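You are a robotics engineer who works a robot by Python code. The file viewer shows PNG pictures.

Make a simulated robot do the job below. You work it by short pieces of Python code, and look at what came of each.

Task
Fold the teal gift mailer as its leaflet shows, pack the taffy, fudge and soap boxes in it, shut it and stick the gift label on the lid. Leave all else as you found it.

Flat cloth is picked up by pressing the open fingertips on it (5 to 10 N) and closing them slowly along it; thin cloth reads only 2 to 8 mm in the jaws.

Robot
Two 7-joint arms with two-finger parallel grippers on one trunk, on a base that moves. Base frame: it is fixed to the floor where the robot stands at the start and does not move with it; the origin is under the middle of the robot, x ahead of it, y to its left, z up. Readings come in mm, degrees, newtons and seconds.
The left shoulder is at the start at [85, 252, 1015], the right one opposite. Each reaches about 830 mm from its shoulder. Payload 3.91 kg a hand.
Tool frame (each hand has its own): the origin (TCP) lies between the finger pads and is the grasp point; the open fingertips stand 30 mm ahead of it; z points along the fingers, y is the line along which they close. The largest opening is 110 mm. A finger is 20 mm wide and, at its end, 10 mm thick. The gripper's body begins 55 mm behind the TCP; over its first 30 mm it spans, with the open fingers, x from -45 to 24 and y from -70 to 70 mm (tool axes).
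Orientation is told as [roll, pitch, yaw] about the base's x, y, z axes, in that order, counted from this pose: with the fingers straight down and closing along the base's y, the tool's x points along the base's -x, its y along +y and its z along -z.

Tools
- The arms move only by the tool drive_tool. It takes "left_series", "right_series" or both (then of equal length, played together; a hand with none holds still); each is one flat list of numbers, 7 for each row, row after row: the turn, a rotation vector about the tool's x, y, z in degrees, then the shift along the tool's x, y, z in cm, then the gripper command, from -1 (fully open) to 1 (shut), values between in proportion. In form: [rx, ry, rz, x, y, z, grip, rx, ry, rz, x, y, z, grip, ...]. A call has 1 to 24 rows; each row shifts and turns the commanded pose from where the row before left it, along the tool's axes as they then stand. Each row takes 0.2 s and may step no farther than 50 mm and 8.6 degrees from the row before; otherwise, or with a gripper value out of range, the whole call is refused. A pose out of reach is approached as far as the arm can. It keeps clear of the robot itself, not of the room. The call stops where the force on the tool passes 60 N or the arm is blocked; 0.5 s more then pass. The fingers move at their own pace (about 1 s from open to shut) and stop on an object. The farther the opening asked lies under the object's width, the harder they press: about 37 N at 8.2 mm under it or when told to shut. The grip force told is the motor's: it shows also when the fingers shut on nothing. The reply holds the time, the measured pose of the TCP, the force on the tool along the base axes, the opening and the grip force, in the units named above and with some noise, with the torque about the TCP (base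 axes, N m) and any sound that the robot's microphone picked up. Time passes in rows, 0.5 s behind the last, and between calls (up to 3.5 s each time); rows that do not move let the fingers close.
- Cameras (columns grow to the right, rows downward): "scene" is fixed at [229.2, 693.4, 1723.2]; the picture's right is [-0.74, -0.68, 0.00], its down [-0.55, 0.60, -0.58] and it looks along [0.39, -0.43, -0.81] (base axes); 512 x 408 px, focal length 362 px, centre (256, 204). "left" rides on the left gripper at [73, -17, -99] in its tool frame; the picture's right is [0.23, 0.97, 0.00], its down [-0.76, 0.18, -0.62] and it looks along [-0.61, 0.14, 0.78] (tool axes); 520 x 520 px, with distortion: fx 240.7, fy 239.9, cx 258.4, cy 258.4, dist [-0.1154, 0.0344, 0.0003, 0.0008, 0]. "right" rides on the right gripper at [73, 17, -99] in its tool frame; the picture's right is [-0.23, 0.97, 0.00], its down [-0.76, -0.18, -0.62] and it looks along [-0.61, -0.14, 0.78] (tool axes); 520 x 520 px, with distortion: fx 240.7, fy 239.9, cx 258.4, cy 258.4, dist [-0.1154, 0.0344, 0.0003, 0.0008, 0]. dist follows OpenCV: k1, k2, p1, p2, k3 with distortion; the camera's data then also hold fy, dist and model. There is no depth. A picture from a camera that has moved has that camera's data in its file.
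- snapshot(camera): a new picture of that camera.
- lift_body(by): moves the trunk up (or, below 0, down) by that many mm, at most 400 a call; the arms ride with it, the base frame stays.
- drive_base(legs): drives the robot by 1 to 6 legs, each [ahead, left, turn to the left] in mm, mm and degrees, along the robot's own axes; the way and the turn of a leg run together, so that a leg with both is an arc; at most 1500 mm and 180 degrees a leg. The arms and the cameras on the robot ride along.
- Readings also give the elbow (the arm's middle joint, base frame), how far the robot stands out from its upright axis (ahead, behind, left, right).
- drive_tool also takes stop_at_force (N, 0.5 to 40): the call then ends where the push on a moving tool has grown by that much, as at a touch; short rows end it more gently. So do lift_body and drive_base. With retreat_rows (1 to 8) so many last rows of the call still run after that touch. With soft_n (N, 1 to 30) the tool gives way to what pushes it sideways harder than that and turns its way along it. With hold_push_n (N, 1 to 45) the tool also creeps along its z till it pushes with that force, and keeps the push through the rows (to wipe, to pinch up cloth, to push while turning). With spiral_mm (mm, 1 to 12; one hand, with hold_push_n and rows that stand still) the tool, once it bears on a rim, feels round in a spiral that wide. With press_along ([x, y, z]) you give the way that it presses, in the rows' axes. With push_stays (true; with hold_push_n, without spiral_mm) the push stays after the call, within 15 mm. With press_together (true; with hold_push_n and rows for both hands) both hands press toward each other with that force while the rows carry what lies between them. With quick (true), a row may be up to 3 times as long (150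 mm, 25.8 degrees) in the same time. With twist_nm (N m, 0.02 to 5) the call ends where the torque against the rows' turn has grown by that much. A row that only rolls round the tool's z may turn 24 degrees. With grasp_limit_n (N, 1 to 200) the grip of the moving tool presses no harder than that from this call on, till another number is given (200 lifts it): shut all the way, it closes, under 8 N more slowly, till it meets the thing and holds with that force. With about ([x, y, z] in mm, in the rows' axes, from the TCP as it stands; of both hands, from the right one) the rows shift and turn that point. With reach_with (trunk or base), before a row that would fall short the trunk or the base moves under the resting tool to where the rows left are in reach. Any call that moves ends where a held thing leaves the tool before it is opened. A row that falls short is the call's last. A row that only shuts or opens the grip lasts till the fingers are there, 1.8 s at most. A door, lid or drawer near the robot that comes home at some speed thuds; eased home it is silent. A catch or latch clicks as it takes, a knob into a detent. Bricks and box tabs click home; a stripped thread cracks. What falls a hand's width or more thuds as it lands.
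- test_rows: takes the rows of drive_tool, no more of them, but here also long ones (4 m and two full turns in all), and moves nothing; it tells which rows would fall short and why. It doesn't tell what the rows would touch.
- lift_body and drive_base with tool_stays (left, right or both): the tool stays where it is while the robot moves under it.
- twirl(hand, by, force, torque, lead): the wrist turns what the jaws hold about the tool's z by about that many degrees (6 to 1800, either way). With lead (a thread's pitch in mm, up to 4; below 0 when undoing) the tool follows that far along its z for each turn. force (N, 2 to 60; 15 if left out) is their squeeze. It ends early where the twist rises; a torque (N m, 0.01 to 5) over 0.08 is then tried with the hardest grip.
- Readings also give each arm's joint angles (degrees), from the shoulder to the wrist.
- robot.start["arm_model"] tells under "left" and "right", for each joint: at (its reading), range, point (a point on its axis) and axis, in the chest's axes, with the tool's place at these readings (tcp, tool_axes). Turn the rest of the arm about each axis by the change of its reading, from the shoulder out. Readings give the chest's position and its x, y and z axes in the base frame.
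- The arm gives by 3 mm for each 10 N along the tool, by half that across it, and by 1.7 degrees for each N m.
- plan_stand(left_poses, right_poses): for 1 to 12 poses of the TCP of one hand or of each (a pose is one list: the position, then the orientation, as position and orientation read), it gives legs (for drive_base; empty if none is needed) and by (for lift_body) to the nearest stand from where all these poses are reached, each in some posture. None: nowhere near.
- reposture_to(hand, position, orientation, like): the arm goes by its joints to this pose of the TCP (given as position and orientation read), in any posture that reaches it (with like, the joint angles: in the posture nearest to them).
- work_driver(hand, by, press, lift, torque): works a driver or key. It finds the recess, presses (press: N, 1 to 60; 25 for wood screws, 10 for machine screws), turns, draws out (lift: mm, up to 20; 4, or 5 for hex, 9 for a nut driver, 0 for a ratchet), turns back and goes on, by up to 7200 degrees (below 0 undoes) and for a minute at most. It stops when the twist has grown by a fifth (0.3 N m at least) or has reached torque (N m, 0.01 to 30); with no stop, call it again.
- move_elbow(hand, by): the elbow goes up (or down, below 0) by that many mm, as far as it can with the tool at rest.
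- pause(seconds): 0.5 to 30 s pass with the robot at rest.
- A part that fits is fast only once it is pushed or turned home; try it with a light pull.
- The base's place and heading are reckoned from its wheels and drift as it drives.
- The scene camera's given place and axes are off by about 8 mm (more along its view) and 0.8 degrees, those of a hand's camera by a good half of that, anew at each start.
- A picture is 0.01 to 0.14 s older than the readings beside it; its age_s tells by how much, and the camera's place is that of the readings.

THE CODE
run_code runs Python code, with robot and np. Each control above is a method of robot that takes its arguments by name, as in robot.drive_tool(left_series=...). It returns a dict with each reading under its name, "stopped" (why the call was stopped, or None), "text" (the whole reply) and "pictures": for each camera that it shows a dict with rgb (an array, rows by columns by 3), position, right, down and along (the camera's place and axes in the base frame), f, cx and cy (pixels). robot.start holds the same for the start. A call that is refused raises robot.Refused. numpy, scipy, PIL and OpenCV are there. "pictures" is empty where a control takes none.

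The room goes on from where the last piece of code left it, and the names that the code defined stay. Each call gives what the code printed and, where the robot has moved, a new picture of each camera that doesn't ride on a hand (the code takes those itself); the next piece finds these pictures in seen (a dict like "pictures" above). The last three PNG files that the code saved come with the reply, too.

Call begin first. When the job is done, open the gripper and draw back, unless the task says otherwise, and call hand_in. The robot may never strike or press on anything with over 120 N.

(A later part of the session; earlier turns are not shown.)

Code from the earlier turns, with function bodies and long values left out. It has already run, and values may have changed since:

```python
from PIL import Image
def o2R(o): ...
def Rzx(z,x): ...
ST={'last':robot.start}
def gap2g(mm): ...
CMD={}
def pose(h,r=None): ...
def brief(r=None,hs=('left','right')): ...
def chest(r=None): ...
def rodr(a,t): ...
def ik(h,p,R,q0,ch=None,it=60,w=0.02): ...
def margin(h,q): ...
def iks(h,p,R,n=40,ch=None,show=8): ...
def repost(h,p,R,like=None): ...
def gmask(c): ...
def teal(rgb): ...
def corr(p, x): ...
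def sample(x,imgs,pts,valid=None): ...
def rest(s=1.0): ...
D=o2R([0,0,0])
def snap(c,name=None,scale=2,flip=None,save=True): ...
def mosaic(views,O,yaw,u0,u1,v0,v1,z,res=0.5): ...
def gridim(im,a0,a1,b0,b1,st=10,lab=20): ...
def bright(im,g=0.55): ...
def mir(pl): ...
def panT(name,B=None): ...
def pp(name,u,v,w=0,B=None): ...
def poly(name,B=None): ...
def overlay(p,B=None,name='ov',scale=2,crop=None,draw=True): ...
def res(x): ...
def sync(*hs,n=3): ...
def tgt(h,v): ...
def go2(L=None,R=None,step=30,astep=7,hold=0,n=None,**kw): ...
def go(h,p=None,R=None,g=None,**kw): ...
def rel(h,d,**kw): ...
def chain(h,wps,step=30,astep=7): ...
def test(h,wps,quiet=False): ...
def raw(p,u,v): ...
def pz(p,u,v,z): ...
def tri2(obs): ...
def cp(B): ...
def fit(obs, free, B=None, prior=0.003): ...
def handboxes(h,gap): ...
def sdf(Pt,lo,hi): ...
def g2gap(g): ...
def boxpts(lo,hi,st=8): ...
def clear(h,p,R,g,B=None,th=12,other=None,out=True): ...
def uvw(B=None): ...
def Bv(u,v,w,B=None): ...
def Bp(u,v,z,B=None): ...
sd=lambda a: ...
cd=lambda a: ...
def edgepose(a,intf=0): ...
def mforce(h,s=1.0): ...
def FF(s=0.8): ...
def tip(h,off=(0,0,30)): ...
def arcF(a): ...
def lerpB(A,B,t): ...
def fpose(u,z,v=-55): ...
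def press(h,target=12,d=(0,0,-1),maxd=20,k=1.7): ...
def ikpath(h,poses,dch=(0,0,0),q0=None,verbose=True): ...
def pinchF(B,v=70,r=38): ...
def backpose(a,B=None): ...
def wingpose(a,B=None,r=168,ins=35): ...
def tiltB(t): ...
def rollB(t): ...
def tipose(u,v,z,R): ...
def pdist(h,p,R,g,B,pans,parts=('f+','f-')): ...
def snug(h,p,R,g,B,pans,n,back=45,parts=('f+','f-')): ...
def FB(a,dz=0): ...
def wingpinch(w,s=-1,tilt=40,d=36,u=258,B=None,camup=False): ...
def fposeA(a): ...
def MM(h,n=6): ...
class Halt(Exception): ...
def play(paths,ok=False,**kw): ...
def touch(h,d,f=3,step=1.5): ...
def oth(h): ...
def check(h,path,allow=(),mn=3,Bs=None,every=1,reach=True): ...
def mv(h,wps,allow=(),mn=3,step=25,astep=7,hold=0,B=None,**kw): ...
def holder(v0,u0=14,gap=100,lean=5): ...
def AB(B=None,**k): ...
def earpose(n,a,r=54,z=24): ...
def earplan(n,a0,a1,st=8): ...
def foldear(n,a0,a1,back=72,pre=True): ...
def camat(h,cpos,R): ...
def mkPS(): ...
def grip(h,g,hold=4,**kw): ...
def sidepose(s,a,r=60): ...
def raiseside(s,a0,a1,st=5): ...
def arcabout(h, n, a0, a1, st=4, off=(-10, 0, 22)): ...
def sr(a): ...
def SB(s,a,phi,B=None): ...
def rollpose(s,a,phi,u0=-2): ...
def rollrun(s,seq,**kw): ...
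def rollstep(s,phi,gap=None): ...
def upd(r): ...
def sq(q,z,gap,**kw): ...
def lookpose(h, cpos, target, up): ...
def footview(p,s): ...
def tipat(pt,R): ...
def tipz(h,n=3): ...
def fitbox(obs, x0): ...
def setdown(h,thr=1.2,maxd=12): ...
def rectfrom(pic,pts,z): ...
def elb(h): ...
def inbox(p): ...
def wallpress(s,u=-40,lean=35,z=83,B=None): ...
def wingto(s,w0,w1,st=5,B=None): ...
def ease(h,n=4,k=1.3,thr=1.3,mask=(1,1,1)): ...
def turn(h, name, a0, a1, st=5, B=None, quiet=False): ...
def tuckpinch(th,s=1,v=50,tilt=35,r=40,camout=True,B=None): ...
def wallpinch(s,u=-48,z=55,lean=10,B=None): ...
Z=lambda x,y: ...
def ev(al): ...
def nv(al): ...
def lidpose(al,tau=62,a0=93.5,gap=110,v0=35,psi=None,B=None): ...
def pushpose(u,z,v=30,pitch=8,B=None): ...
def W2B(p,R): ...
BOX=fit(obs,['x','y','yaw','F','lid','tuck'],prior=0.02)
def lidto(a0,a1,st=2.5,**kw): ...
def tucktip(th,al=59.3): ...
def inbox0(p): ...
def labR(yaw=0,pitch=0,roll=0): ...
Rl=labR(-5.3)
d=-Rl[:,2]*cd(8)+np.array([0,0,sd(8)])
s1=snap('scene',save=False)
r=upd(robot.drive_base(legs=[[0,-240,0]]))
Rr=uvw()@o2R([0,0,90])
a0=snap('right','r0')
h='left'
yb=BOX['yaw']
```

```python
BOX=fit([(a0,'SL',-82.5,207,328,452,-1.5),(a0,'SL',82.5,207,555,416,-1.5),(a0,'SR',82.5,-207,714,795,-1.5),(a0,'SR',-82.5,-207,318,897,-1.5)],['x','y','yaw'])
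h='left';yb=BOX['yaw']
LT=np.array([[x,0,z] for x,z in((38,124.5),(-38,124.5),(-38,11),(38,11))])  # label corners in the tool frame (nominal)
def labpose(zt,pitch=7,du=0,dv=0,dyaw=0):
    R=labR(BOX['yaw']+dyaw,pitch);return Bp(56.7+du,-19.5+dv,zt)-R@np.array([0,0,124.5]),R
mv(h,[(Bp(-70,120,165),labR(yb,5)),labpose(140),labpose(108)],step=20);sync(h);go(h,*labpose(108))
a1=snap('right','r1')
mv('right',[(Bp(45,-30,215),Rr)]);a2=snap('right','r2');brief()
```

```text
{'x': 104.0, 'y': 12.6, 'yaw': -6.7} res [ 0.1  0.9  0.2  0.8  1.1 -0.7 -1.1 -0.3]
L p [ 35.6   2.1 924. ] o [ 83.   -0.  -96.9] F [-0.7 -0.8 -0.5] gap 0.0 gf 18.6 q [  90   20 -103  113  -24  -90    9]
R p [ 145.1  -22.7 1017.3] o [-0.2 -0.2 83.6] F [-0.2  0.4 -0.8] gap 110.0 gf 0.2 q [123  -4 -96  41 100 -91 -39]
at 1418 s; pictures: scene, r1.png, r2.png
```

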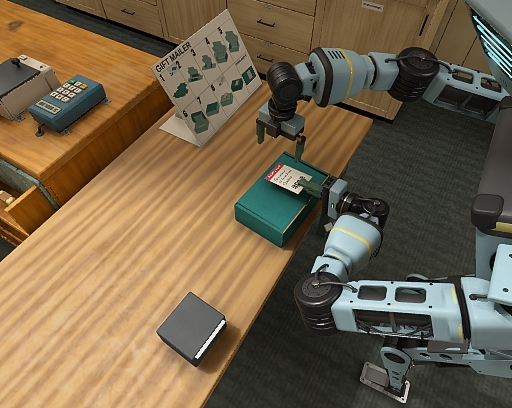

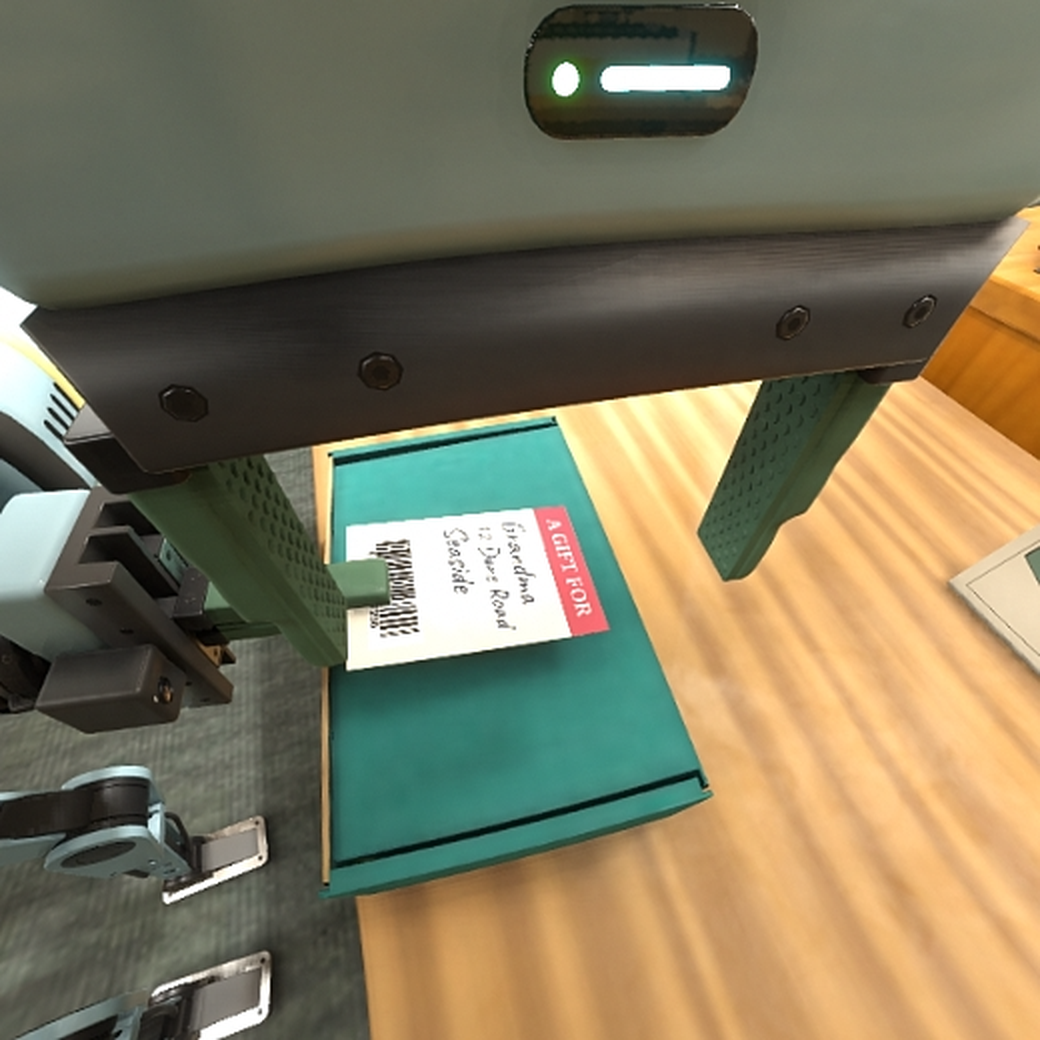

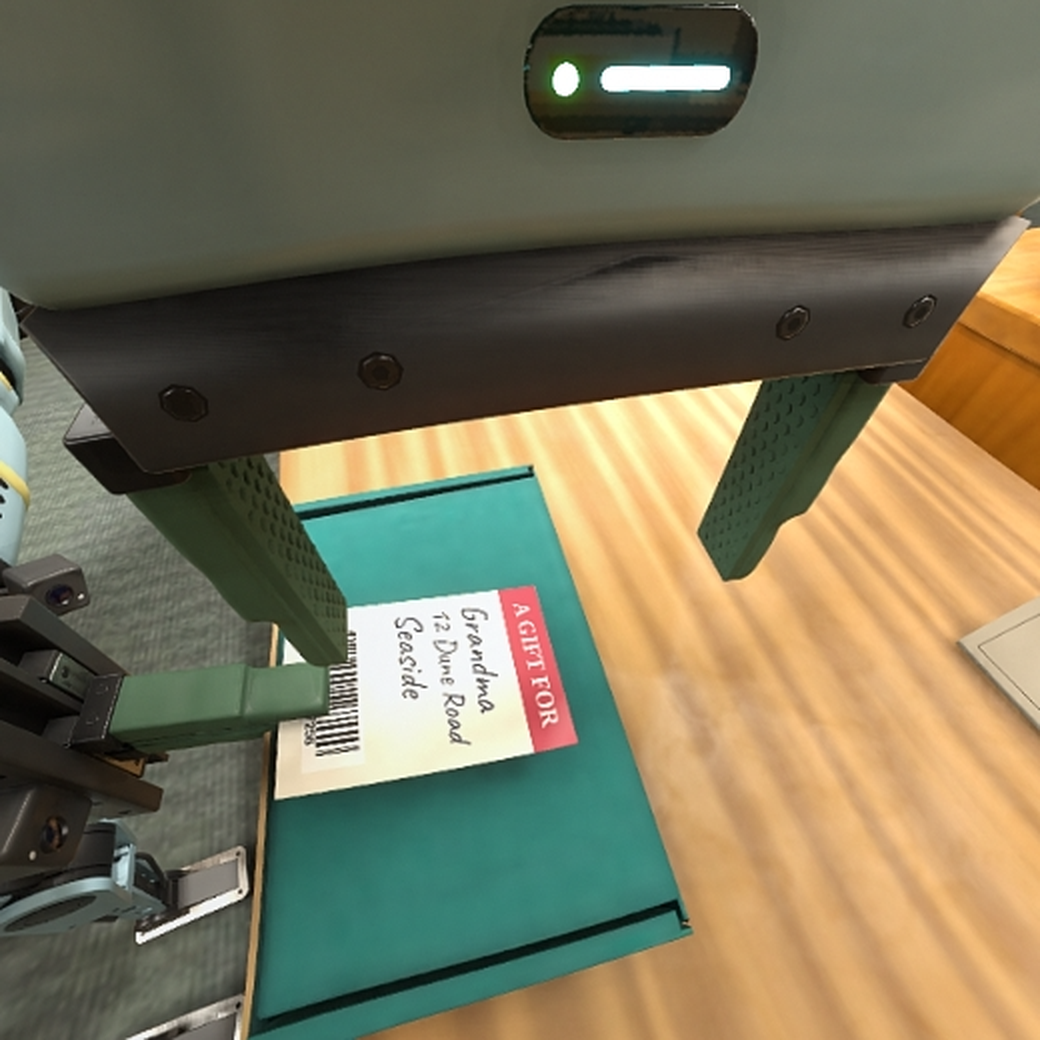

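```python
for nm,o in (('BL',[(a1,564,507),(a2,533,586)]),('BR',[(a1,609,630),(a2,578,743)]),('FR',[(a1,346,670),(a2,274,799)]),('box BL',[(a1,555,416),(a2,533,465)]),('box BR',[(a1,714,795),(a2,693,934)])):
    t,e=tri2(o);print(nm,inbox0(t).round(1),e.round(1))
p,R=pose('left');print([inbox0(p+R@c).round(1) for c in LT])
print([inbox0(pz(a1,x,y,z)).round(1) for x,y,z in((564,507,908.5),(609,630,908.5),(346,670,922.3),(347,525,922.3))])
```

```text
BL [ 57.3  20.8 106.2] [0.8 0.8]
BR [ 57.  -56.  108.5] [1.1 1.1]
FR [-56.5 -55.7 122.8] [0.9 0.9]
box BL [ 85.4 135.4  73.6] [1.1 1.1]
box BR [  84.5 -130.    80.2] [0.9 0.9]
[array([ 57. ,  19.1, 108.8]), array([ 56.8, -56.9, 108.8]), array([-55.9, -56.5, 122.7]), array([-55.6,  19.5, 122.7])]
[array([ 56. ,  19.5, 108.5]), array([ 56. , -55.4, 108.5]), array([-57.4, -54.9, 122.3]), array([-56.4,  21.7, 122.3])]
at 1418 s; pictures: none, as the robot has not moved
```

```python
kw=dict(dv=-1.3,dyaw=0.5,du=0.3)
h='left'
go(h,*labpose(92,**kw),step=5)
for zt in(86,84,82.5,81.5):
    go(h,*labpose(zt,**kw),n=2);f=FF(0.6)[h];p,R=pose(h);print(zt,f,inbox0(p+R@[0,0,124.5]).round(1))
    if f[2]>0.9: break
a=snap('right','r0')
h='right';grip(h,gap2g(1),hold=5,grasp_limit_n=200)
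mv(h,[(tipat(Bp(58,-19.5,110),Rr),Rr)]);sync(h)
for z in(90,86,84.5,83.5,82.5,81.5,80.5,79.5):
    go(h,tipat(Bp(58,-19.5,z),Rr),Rr,step=5);f=FF(0.6);print(z,f)
    if f[h][2]>1.3: break
a=snap('right','r');b=snap('left','l',flip=False);brief()
```

```text
86 [ 0.2 -0.2 -0.2] [ 58.6 -19.5  85.8]
84 [ 0.3  0.  -0.1] [ 58.9 -19.5  84. ]
82.5 [-0.2  0.  -0. ] [ 58.8 -19.8  83.3]
81.5 [-0.1  0.2 -0.1] [ 57.8 -18.3  80.8]
90 {'left': array([ 0.1, -0.1, -0.4]), 'right': array([0. , 0.2, 0.1])}
86 {'left': array([ 0. , -0.3,  0. ]), 'right': array([ 0.2,  0.1, -0.2])}
84.5 {'left': array([ 0.1, -0.1,  0.3]), 'right': array([0.3, 0.3, 0.1])}
83.5 {'left': array([-0. , -0. , -0.5]), 'right': array([0.1, 0.2, 0.2])}
82.5 {'left': array([-0.2,  0.1, -0.1]), 'right': array([0.1, 0. , 0.5])}
81.5 {'left': array([-0.1,  0.1, -0.6]), 'right': array([ 0.3, -0.3,  2. ])}
L p [ 36.4   1.9 895.9] o [ 82.9  -0.1 -96.6] F [-0.   0.8 -0.3] gap 0.0 gf 18.3 q [  87   19 -104  110  -26  -89   11]
R p [159.2 -14.5 913.2] o [ 0.2  0.1 83.5] F [-0.9  0.1  1.6] gap 0.0 gf 25.0 q [112 -11 -96  25  94 -85 -47]
at 1436 s; pictures: scene, r0.png, r.png, l.png
```

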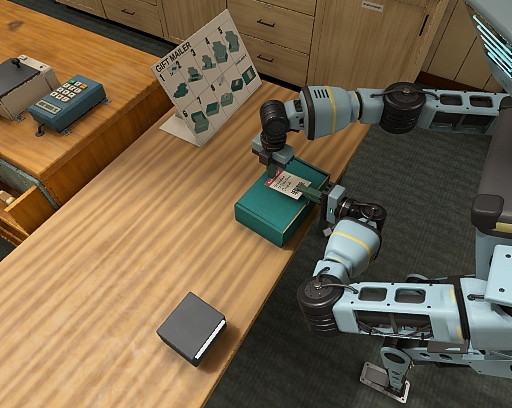

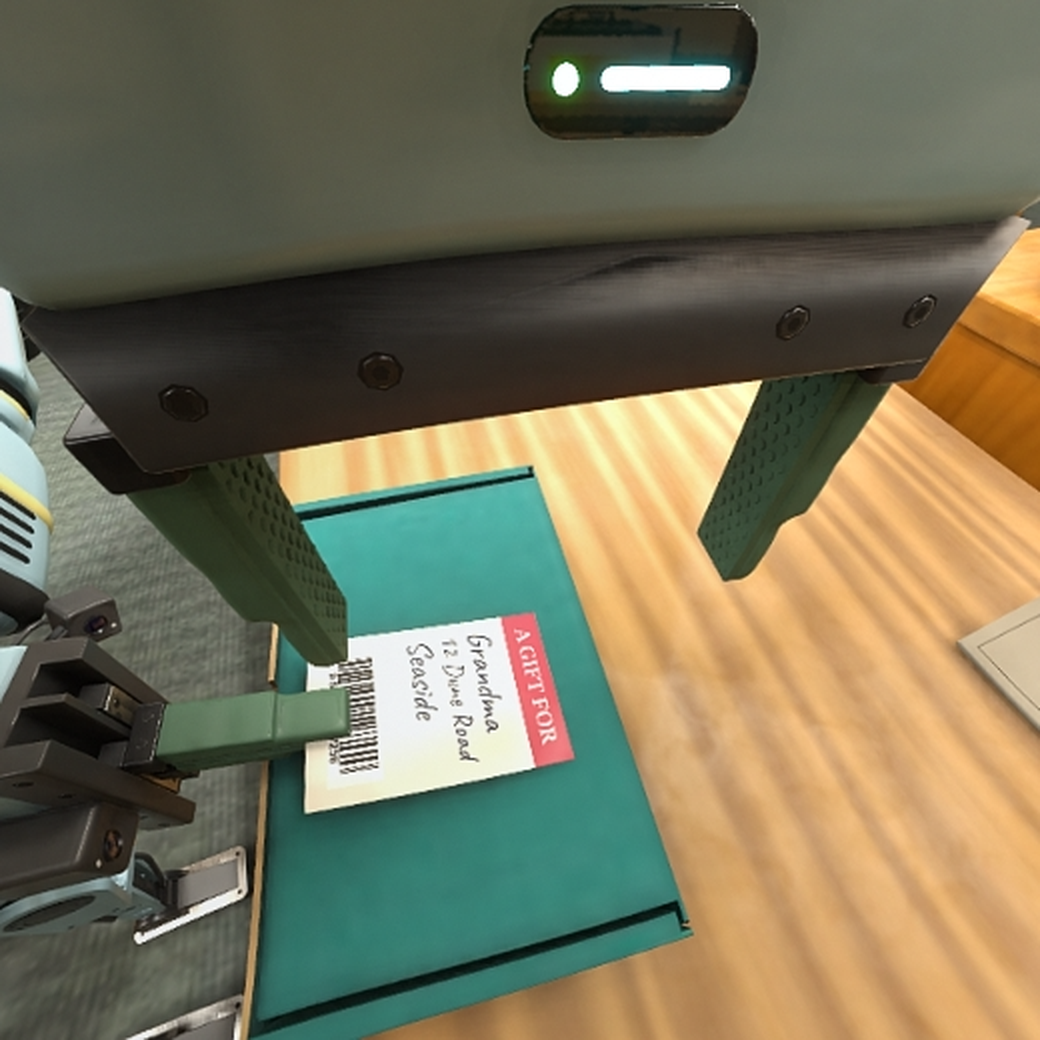

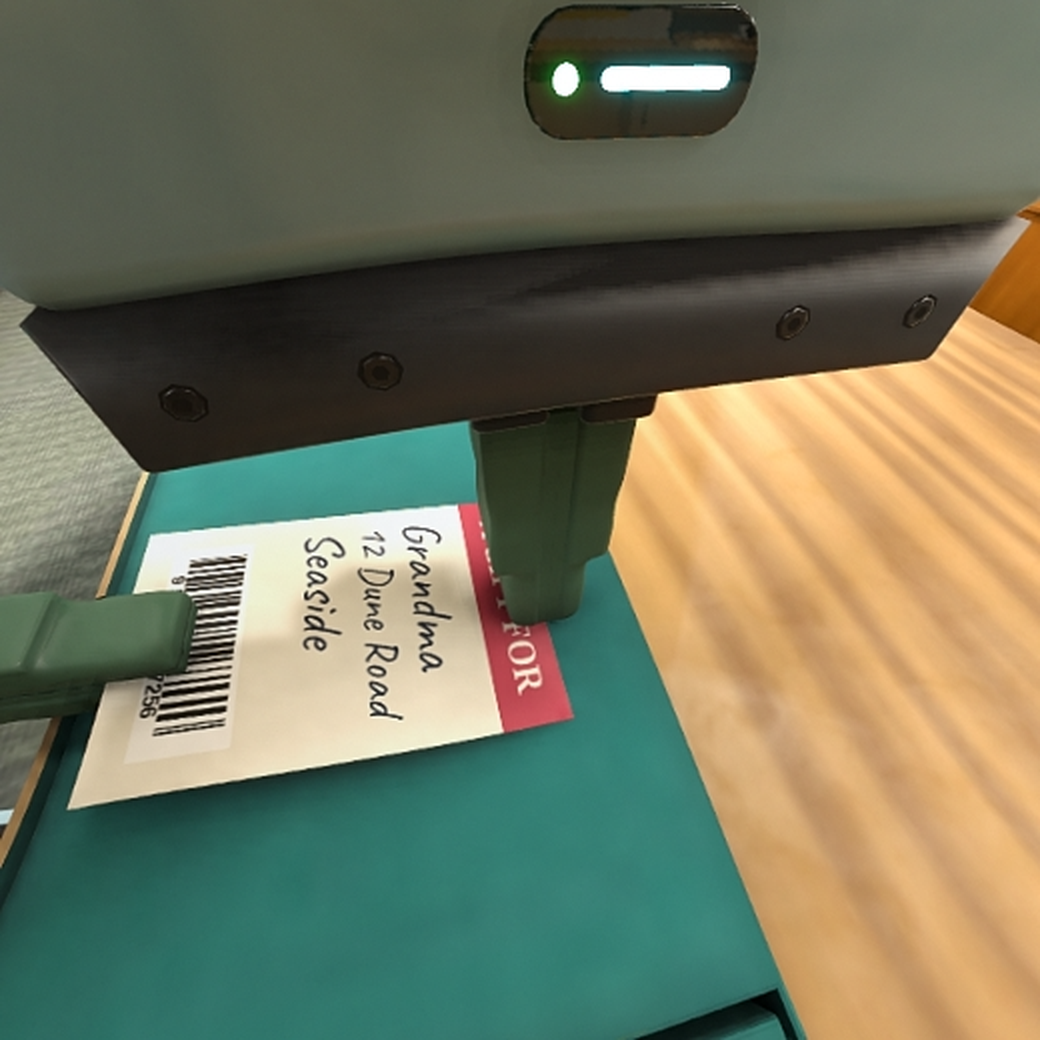

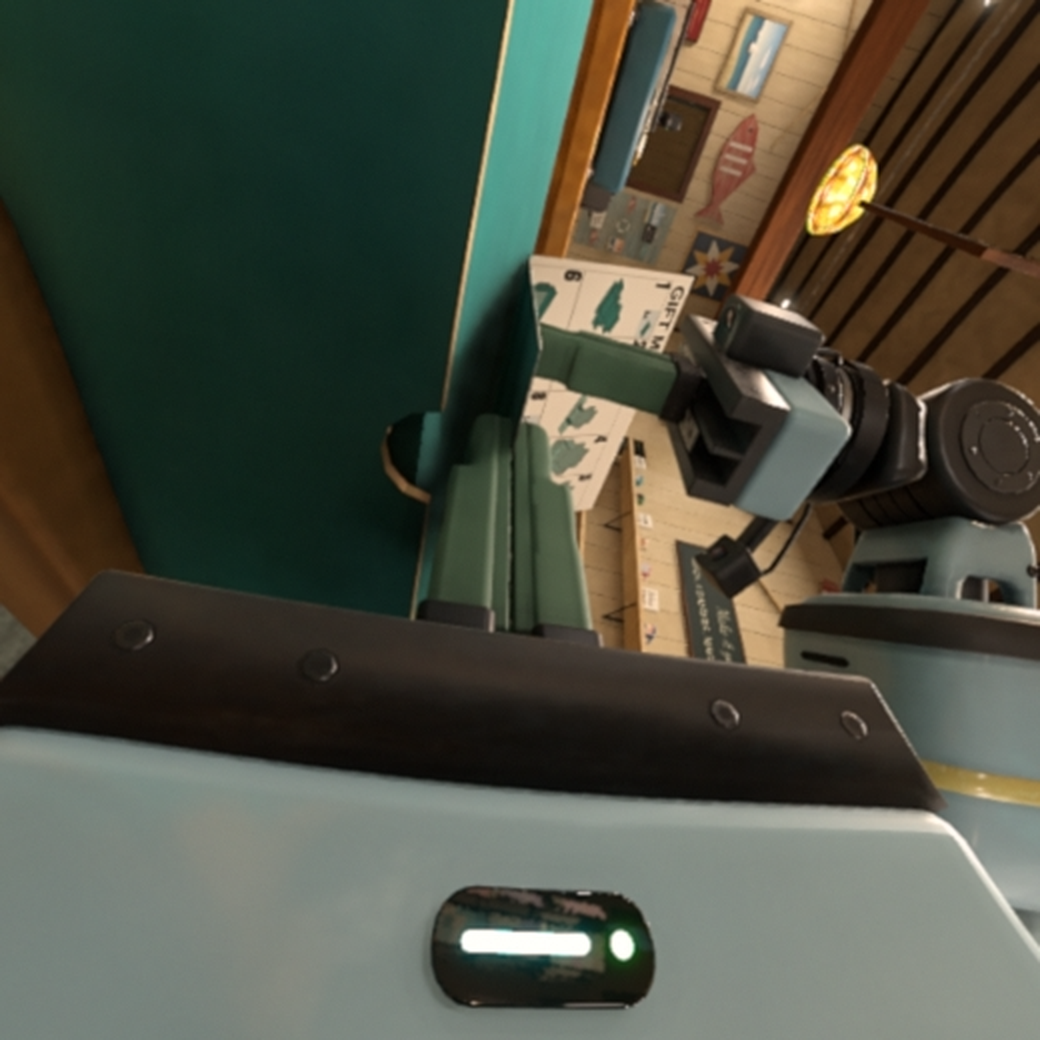

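```python
h='left';p,R=CMD[h]
go(h,p+[0,0,3],R,gap2g(7),n=4,hold=3,grasp_limit_n=200);print(FF(0.6),ST['last']['left_finger_gap'])
for i in range(4):
    rel(h,Bv(-7,0,0),step=2.5);print(FF(0.5))
rel(h,Bv(-30,0,8),step=8)
a=snap('right','r');b=snap('left','l',flip=False);brief()
```

```text
{'left': array([ 0.1,  0.2, -0.3]), 'right': array([0.1, 0.1, 2. ])} 8.1
{'left': array([ 0.1, -0.1, -0.4]), 'right': array([0.2, 0.1, 1.9])}
{'left': array([-0. ,  0.3, -0.5]), 'right': array([0. , 0.1, 2.1])}
{'left': array([-0.2,  0.3,  0.2]), 'right': array([-0.2, -0.2, -0.1])}
{'left': array([-0.4,  0.1, -0.1]), 'right': array([ 0.1, -0.4, -0.1])}
L p [-20.4   6.6 909.2] o [ 82.9  -0.1 -96.6] F [-0.3  0.3 -0.2] gap 8.1 gf 0.1 q [  86   20 -106  120  -29  -99    8]
R p [160.  -12.3 912.9] o [ 0.2  0.1 83.7] F [0.3 0.6 0.8] gap 0.0 gf 25.9 q [111 -12 -96  25  94 -85 -48]
at 1446 s; pictures: scene, r.png, l.png
```

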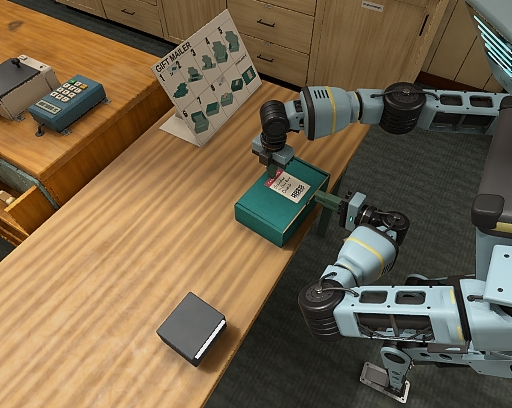

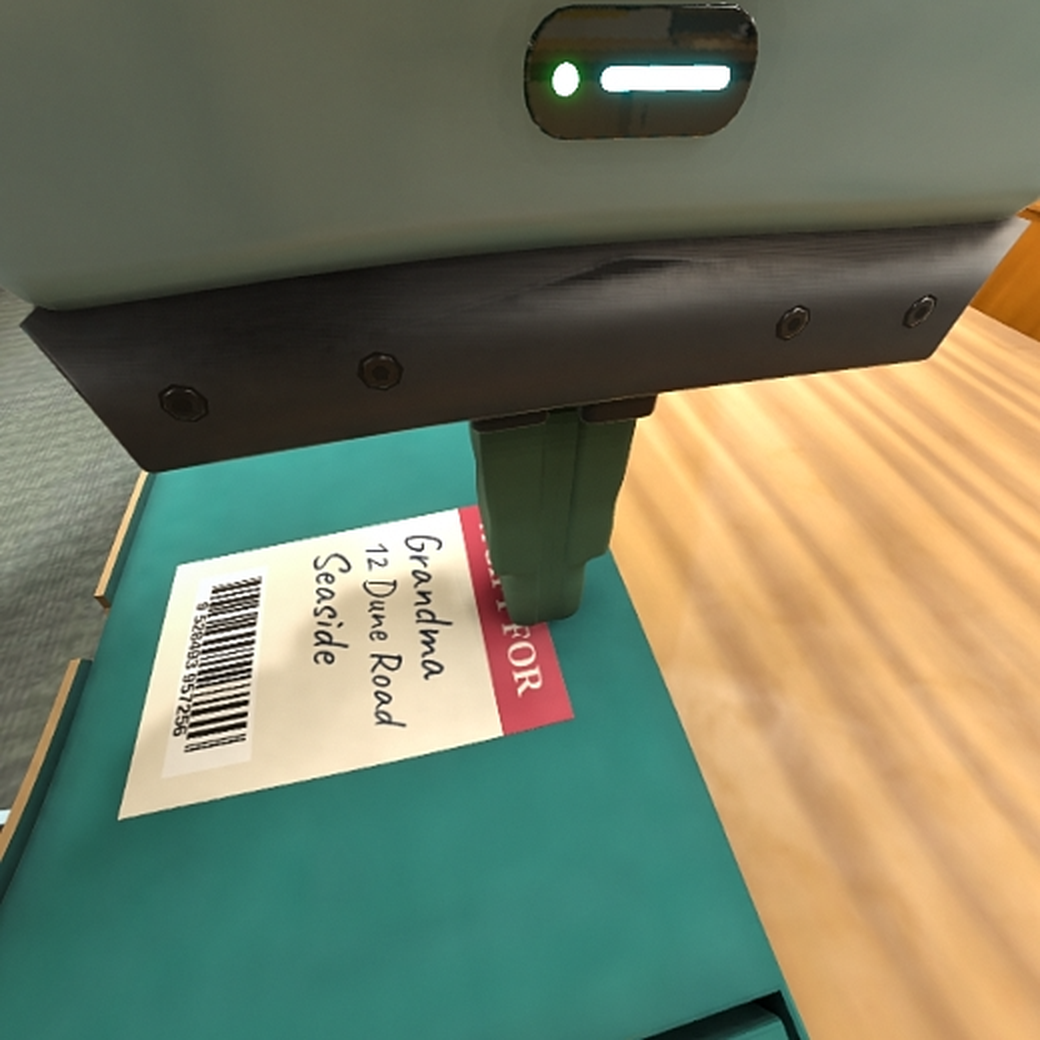

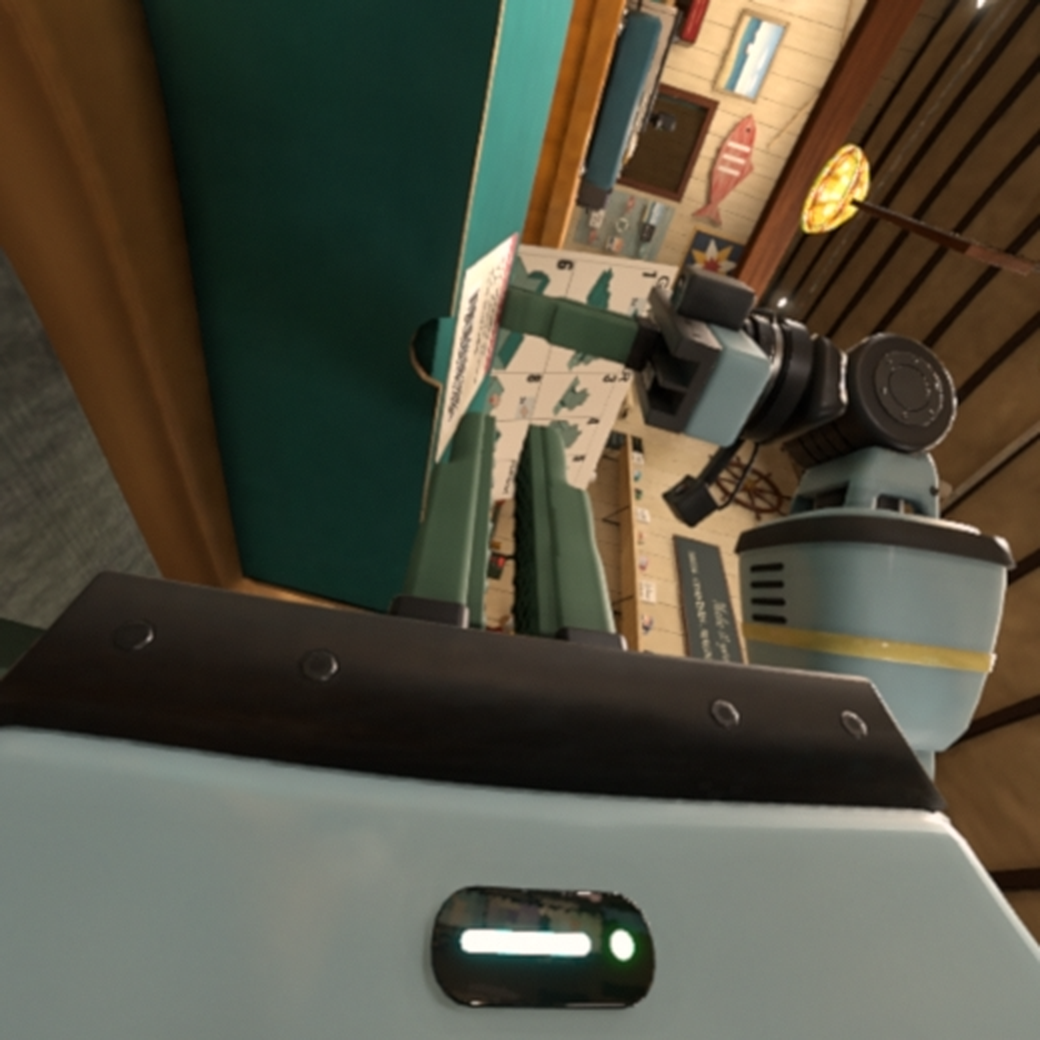

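```python
print([inbox0(pz(a,x,y,881.3)).round(1) for x,y in((177,566),(118,821),(575,718))])
mv('left',[(np.array([-20,200,960.]),labR(-5,20)),(np.array([0,280,1020.]),labR(0,55))])
h='right';rel(h,[0,0,8],step=4)
for (u,v) in((0,0),(42,0),(42,24),(0,24),(-42,24),(-42,0),(-42,-24),(0,-24),(42,-24)):
    go(h,tipat(Bp(u,v-19.5,90),Rr),Rr,step=20);go(h,tipat(Bp(u,v-19.5,81),Rr),Rr,step=4)
    f,t=press(h,11);rest(1.2);print(u,v,round(f,1),inbox0(pose(h)[0]+pose(h)[1]@[0,0,30]).round(1))
    go(h,tipat(Bp(u,v-19.5,90),Rr),Rr,step=5)
go(h,Bp(15,-70,215),Rr);grip(h,-1,hold=5)
a=snap('right','r')
```

```text
[array([-55.5,  15.2,  81.3]), array([-54.9, -58.9,  81.3]), array([ 56.9, -57. ,  81.3])]
0 0 10.2 [  0.4 -19.8  79.6]
42 0 9.8 [ 43.3 -19.1  80.9]
42 24 12.2 [41.9  6.6 80.5]
0 24 10.6 [-0.9  4.9 79.3]
-42 24 10.2 [-42.9   4.7  79.7]
-42 0 10.0 [-41.1 -18.5  79.4]
-42 -24 11.8 [-42.1 -41.6  78.7]
0 -24 10.3 [ -0.9 -42.5  80. ]
42 -24 11.7 [ 42.8 -42.2  81.8]
at 1524 s; pictures: scene, r.png
```

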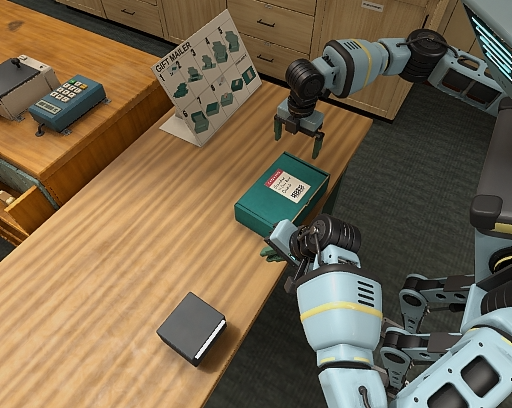

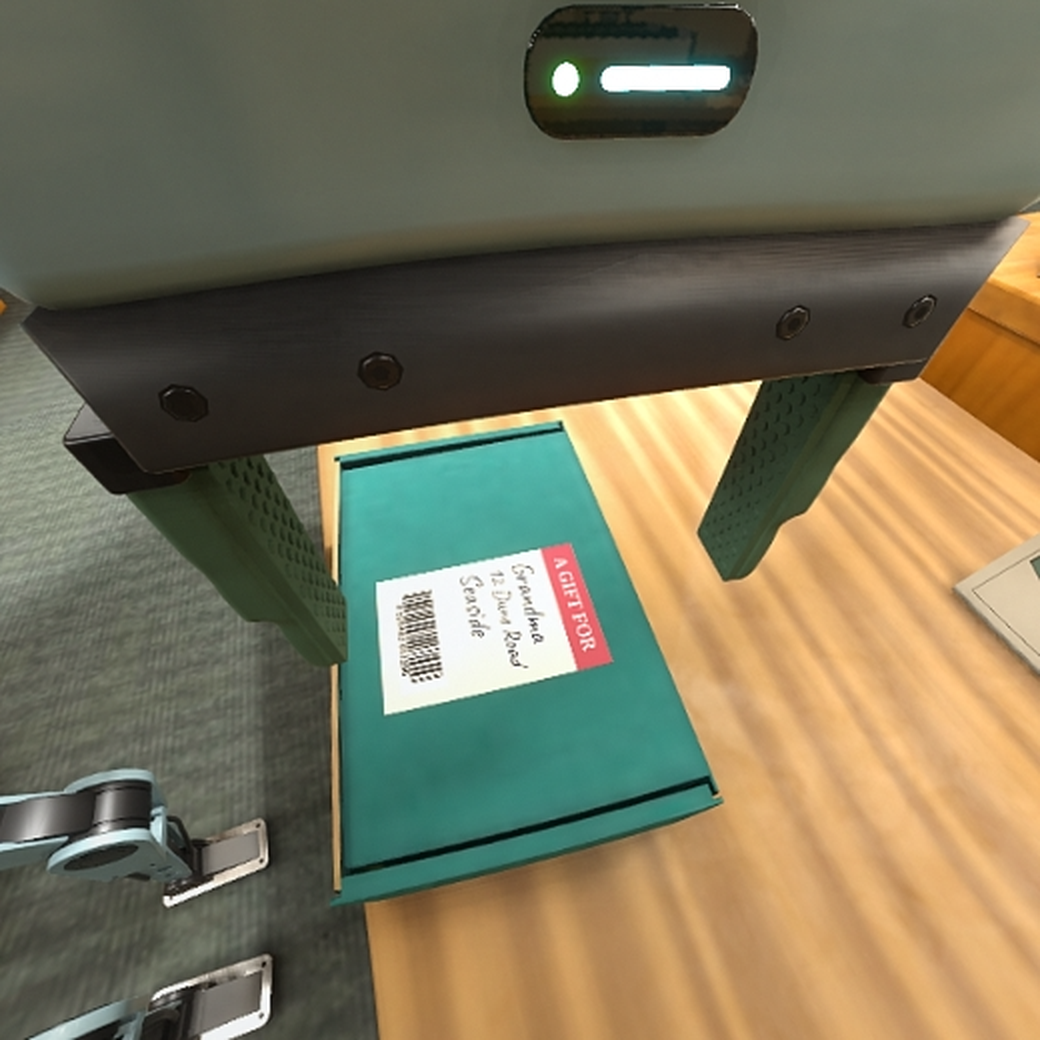

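```python
def labrel(pic,bx,lb):
    Bt=fit([(pic,'SL',-82.5,207,*bx[0],-1.5),(pic,'SL',82.5,207,*bx[1],-1.5),(pic,'SR',82.5,-207,*bx[2],-1.5),(pic,'SR',-82.5,-207,*bx[3],-1.5)],['x','y','yaw'])
    c=np.array([uvw(Bt).T@(pz(pic,x,y,880.5)-Bp(0,0,0,Bt)) for x,y in lb])[:,:2];d=c[1]+c[2]-c[0]-c[3]
    print(c.round(1).tolist(),'centre',c.mean(0).round(1),'turn',np.degrees(np.arctan2(d[1],d[0])).round(1));return Bt
BOX=labrel(a,[(335,457),(562,421),(724,801),(331,906)],[(376,582),(571,543),(613,662),(384,715)])
h='right';grip(h,gap2g(1),hold=5)
Rt=uvw()@Rzx([-sd(0),sd(35),-cd(35)],[0,-1,0])
# lowest fingertip edge on the label's middle
def edgeat(pt,R): 
    cs=np.array([[x,0,30] for x in(-10,10)])@R.T;return np.array(pt)-cs[np.argmin(cs[:,2])]
mv(h,[(edgeat(Bp(0,-19.5,110),Rt),Rt)]);sync(h);go(h,edgeat(Bp(0,-19.5,84),Rt),Rt,step=6)
for i in range(8):
    rel(h,[0,0,-1],n=1);f=FF(0.6)[h]
    if f[2]>3: break
print(f);t0=snap('right','r0')
for i in range(5):
    rel(h,Bv(2,0,0),n=2);print(FF(0.6)[h])
t1=snap('right','r1')
rel(h,[0,0,10],step=4);go(h,Bp(15,-70,215),Rr);grip(h,-1,hold=5);a2=snap('right','r')
```

```text
{'x': 103.8, 'y': 12.8, 'yaw': -6.5} res [ 0.3  0.9  0.4  0.7  0.7 -1.  -1.1  0. ]
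[[-57.0, 17.6], [57.1, 19.3], [56.8, -56.6], [-57.0, -58.0]] centre [ -0.  -19.4] turn 0.8
[-0.6  0.1  4.2]
[-2.5  0.6  4.6]
[-1.5  0.8  2.7]
[-1.9 -0.5  3.2]
[-2.3 -0.4  4.7]
[-2.4  0.5  4.6]
at 1548 s; pictures: scene, r0.png, r1.png, r.png
```

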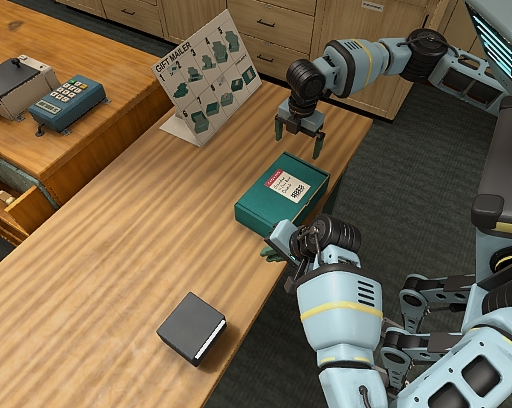

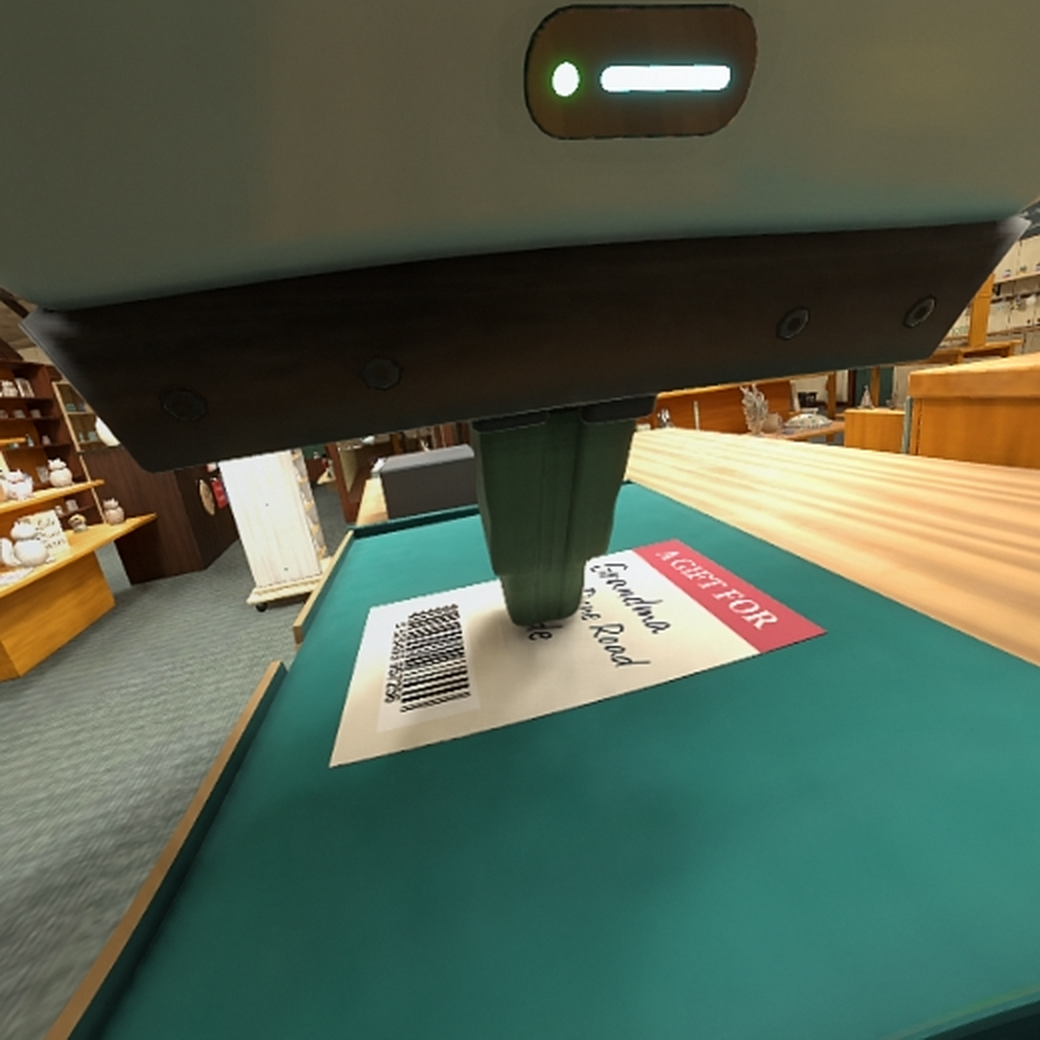

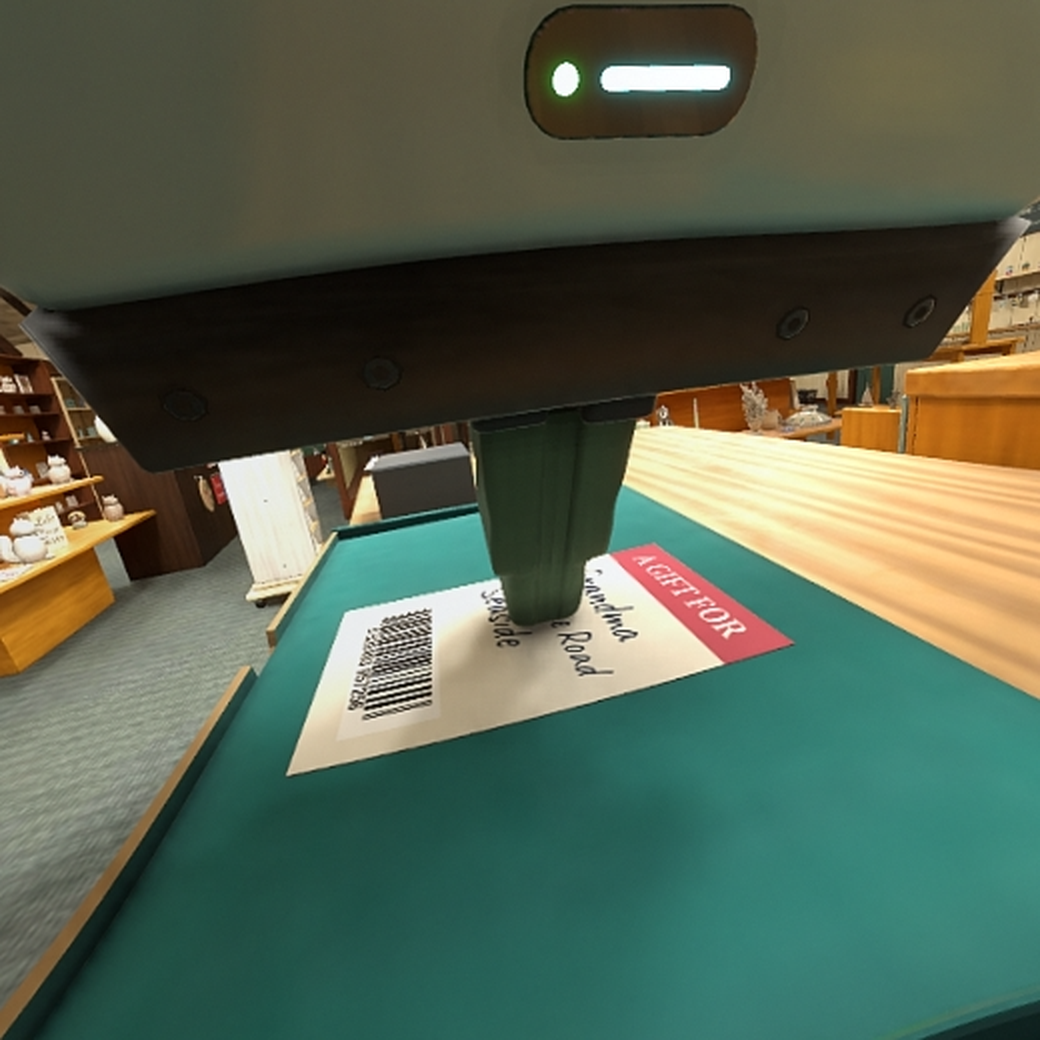

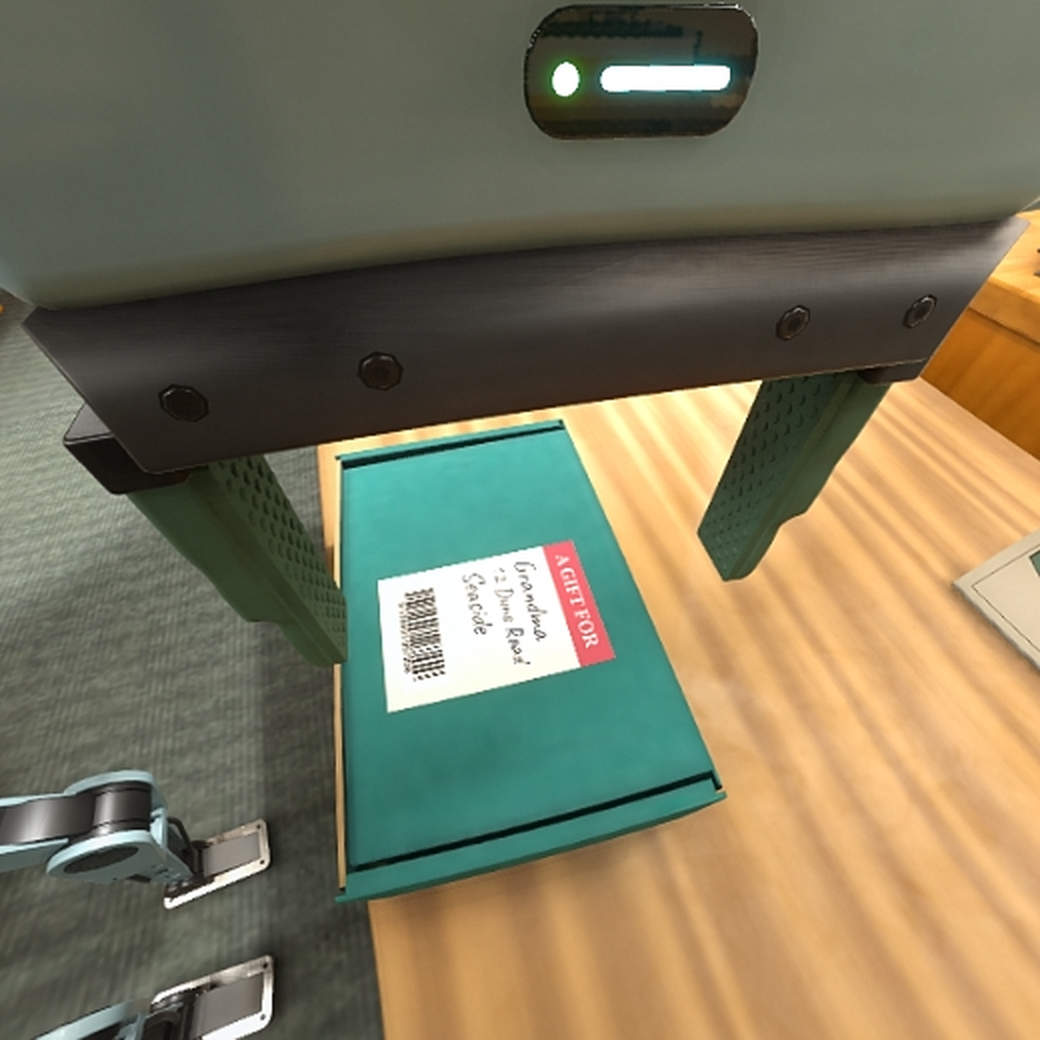

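```python
BOX=labrel(a2,[(336,456),(563,419),(727,796),(336,902)],[(378,579),(573,540),(616,658),(387,712)])
h='right';grip(h,gap2g(1),hold=5)
mv(h,[(tipat(Bp(0,-19.5,100),Rr),Rr)]);sync(h);go(h,tipat(Bp(0,-19.5,81),Rr),Rr,step=4)
print(press(h,18));rest(3);go(h,tipat(Bp(0,-19.5,100),Rr),Rr,step=5)
go(h,tipat(Bp(0,-19.5,140),Rr),Rr);grip(h,-1,hold=5)
Rq=uvw()@o2R([0,-6,0])
mv('left',[(np.array([-30,340,1080.]),o2R([0,-15,0]),-1)])
mv(h,[(tipat(Bp(-108,0,140),Rq),Rq),(tipat(Bp(-108,0,30),Rq),Rq)])
go(h,tipat(Bp(-90,0,30),Rq),step=3);go(h,tipat(Bp(-43,0,30),Rq),step=4);print(FF(0.6)[h])
go(h,tipat(Bp(-65,0,30),Rq),step=8);go(h,tipat(Bp(-65,0,150),Rq))
BOX['x']+=50*cd(BOX['yaw']);BOX['y']+=50*sd(BOX['yaw'])
mv(h,[(Bp(-40,-15,215),uvw())] if False else [(Bp(-40,-15,215),uvw()@D)]);rest(20)
a=snap('right','r')
```

```text
{'x': 105.2, 'y': 12.8, 'yaw': -6.7} res [ 0.1  1.   0.6  0.6  0.7 -0.9 -1.  -0.1]
[[-57.1, 18.1], [57.3, 19.4], [57.1, -56.5], [-57.1, -58.0]] centre [  0.  -19.2] turn 0.7
(np.float64(19.599999999999998), 11.757647058823533)
[-1.1  0.2  0.1]
at 1603 s; pictures: scene, r.png
```

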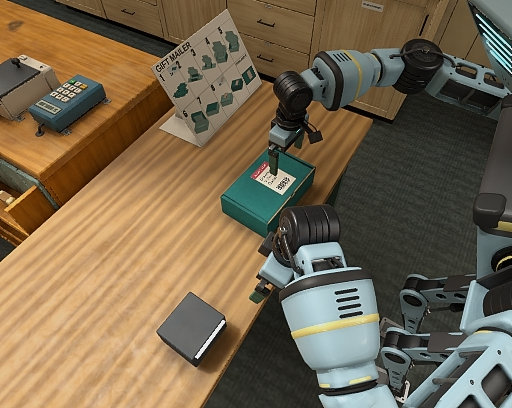

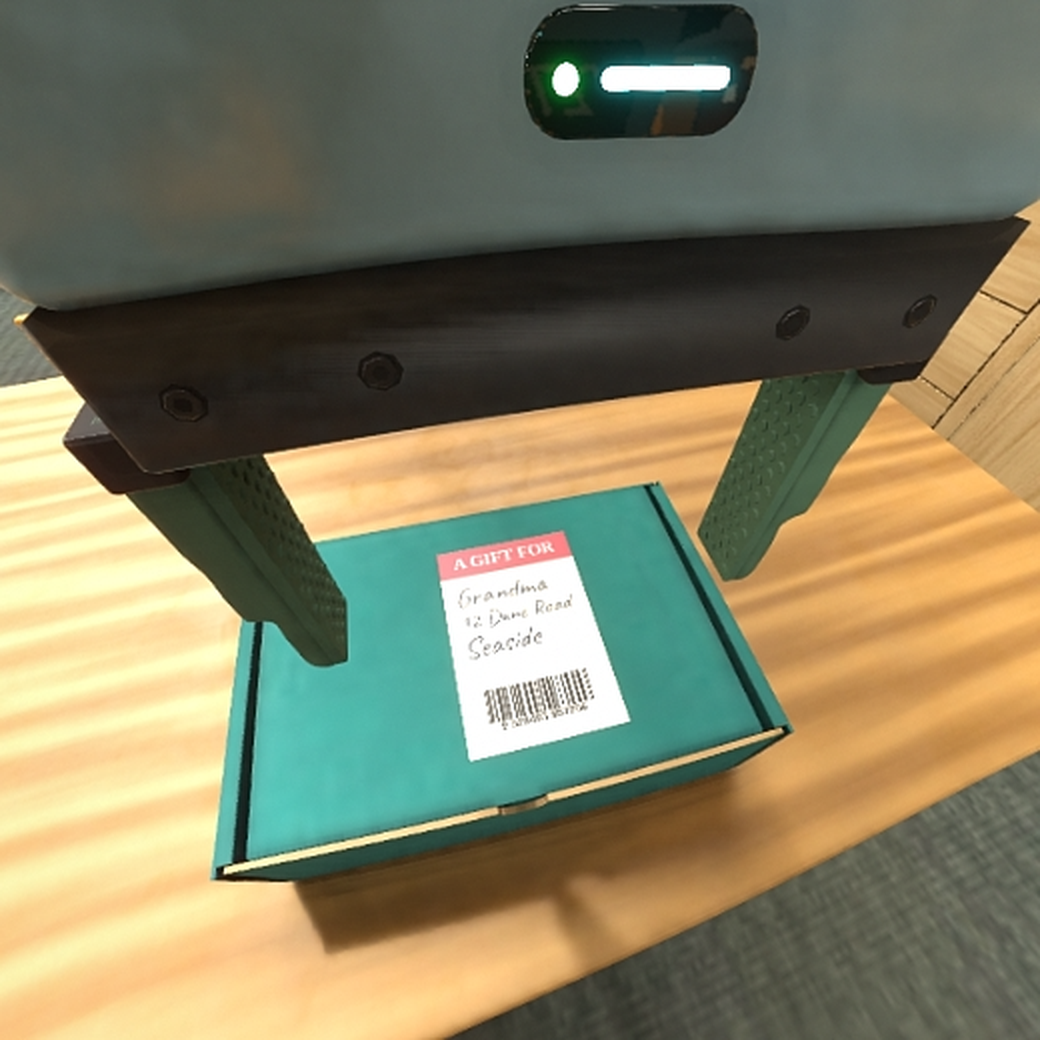

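```python
h='right';Rl=uvw()@o2R([0,-50,0])
mv(h,[(Bp(-120,-15,200),uvw()@o2R([0,-25,0])),(camat(h,Bp(-290,-30,120),Rl),Rl)])
a=snap('right','r')
mv(h,[(np.array([-30,-200,1020.]),o2R([0,-25,0])),(np.array([-40,-300,1080.]),o2R([0,-15,0]))])
r=upd(robot.drive_base(legs=[[-80,0,0]]));sync();rest(5)
s=snap('scene',save=False);s0=robot.start['pictures']['scene']['rgb']
Image.fromarray(np.hstack([s0,s['rgb']])).resize((2048,816),Image.LANCZOS).save('s.png'); brief(); print(ST['last']['stops so far'])
```

```text
L p [-107.   341.3 1081. ] o [ -0.  -15.3  -0.2] F [-0.3 -0.4 -0.1] gap 109.9 gf 0.1 q [128  72 -83 119  91 -94  48]
R p [-117.1 -300.9 1081.3] o [ -0.1 -15.1   0.3] F [-0.  -0.5 -0.3] gap 109.9 gf 0.0 q [ 151   62 -109  123   97  -84   58]
1, the hardest at 64 N
at 1617 s; pictures: scene, r.png
```

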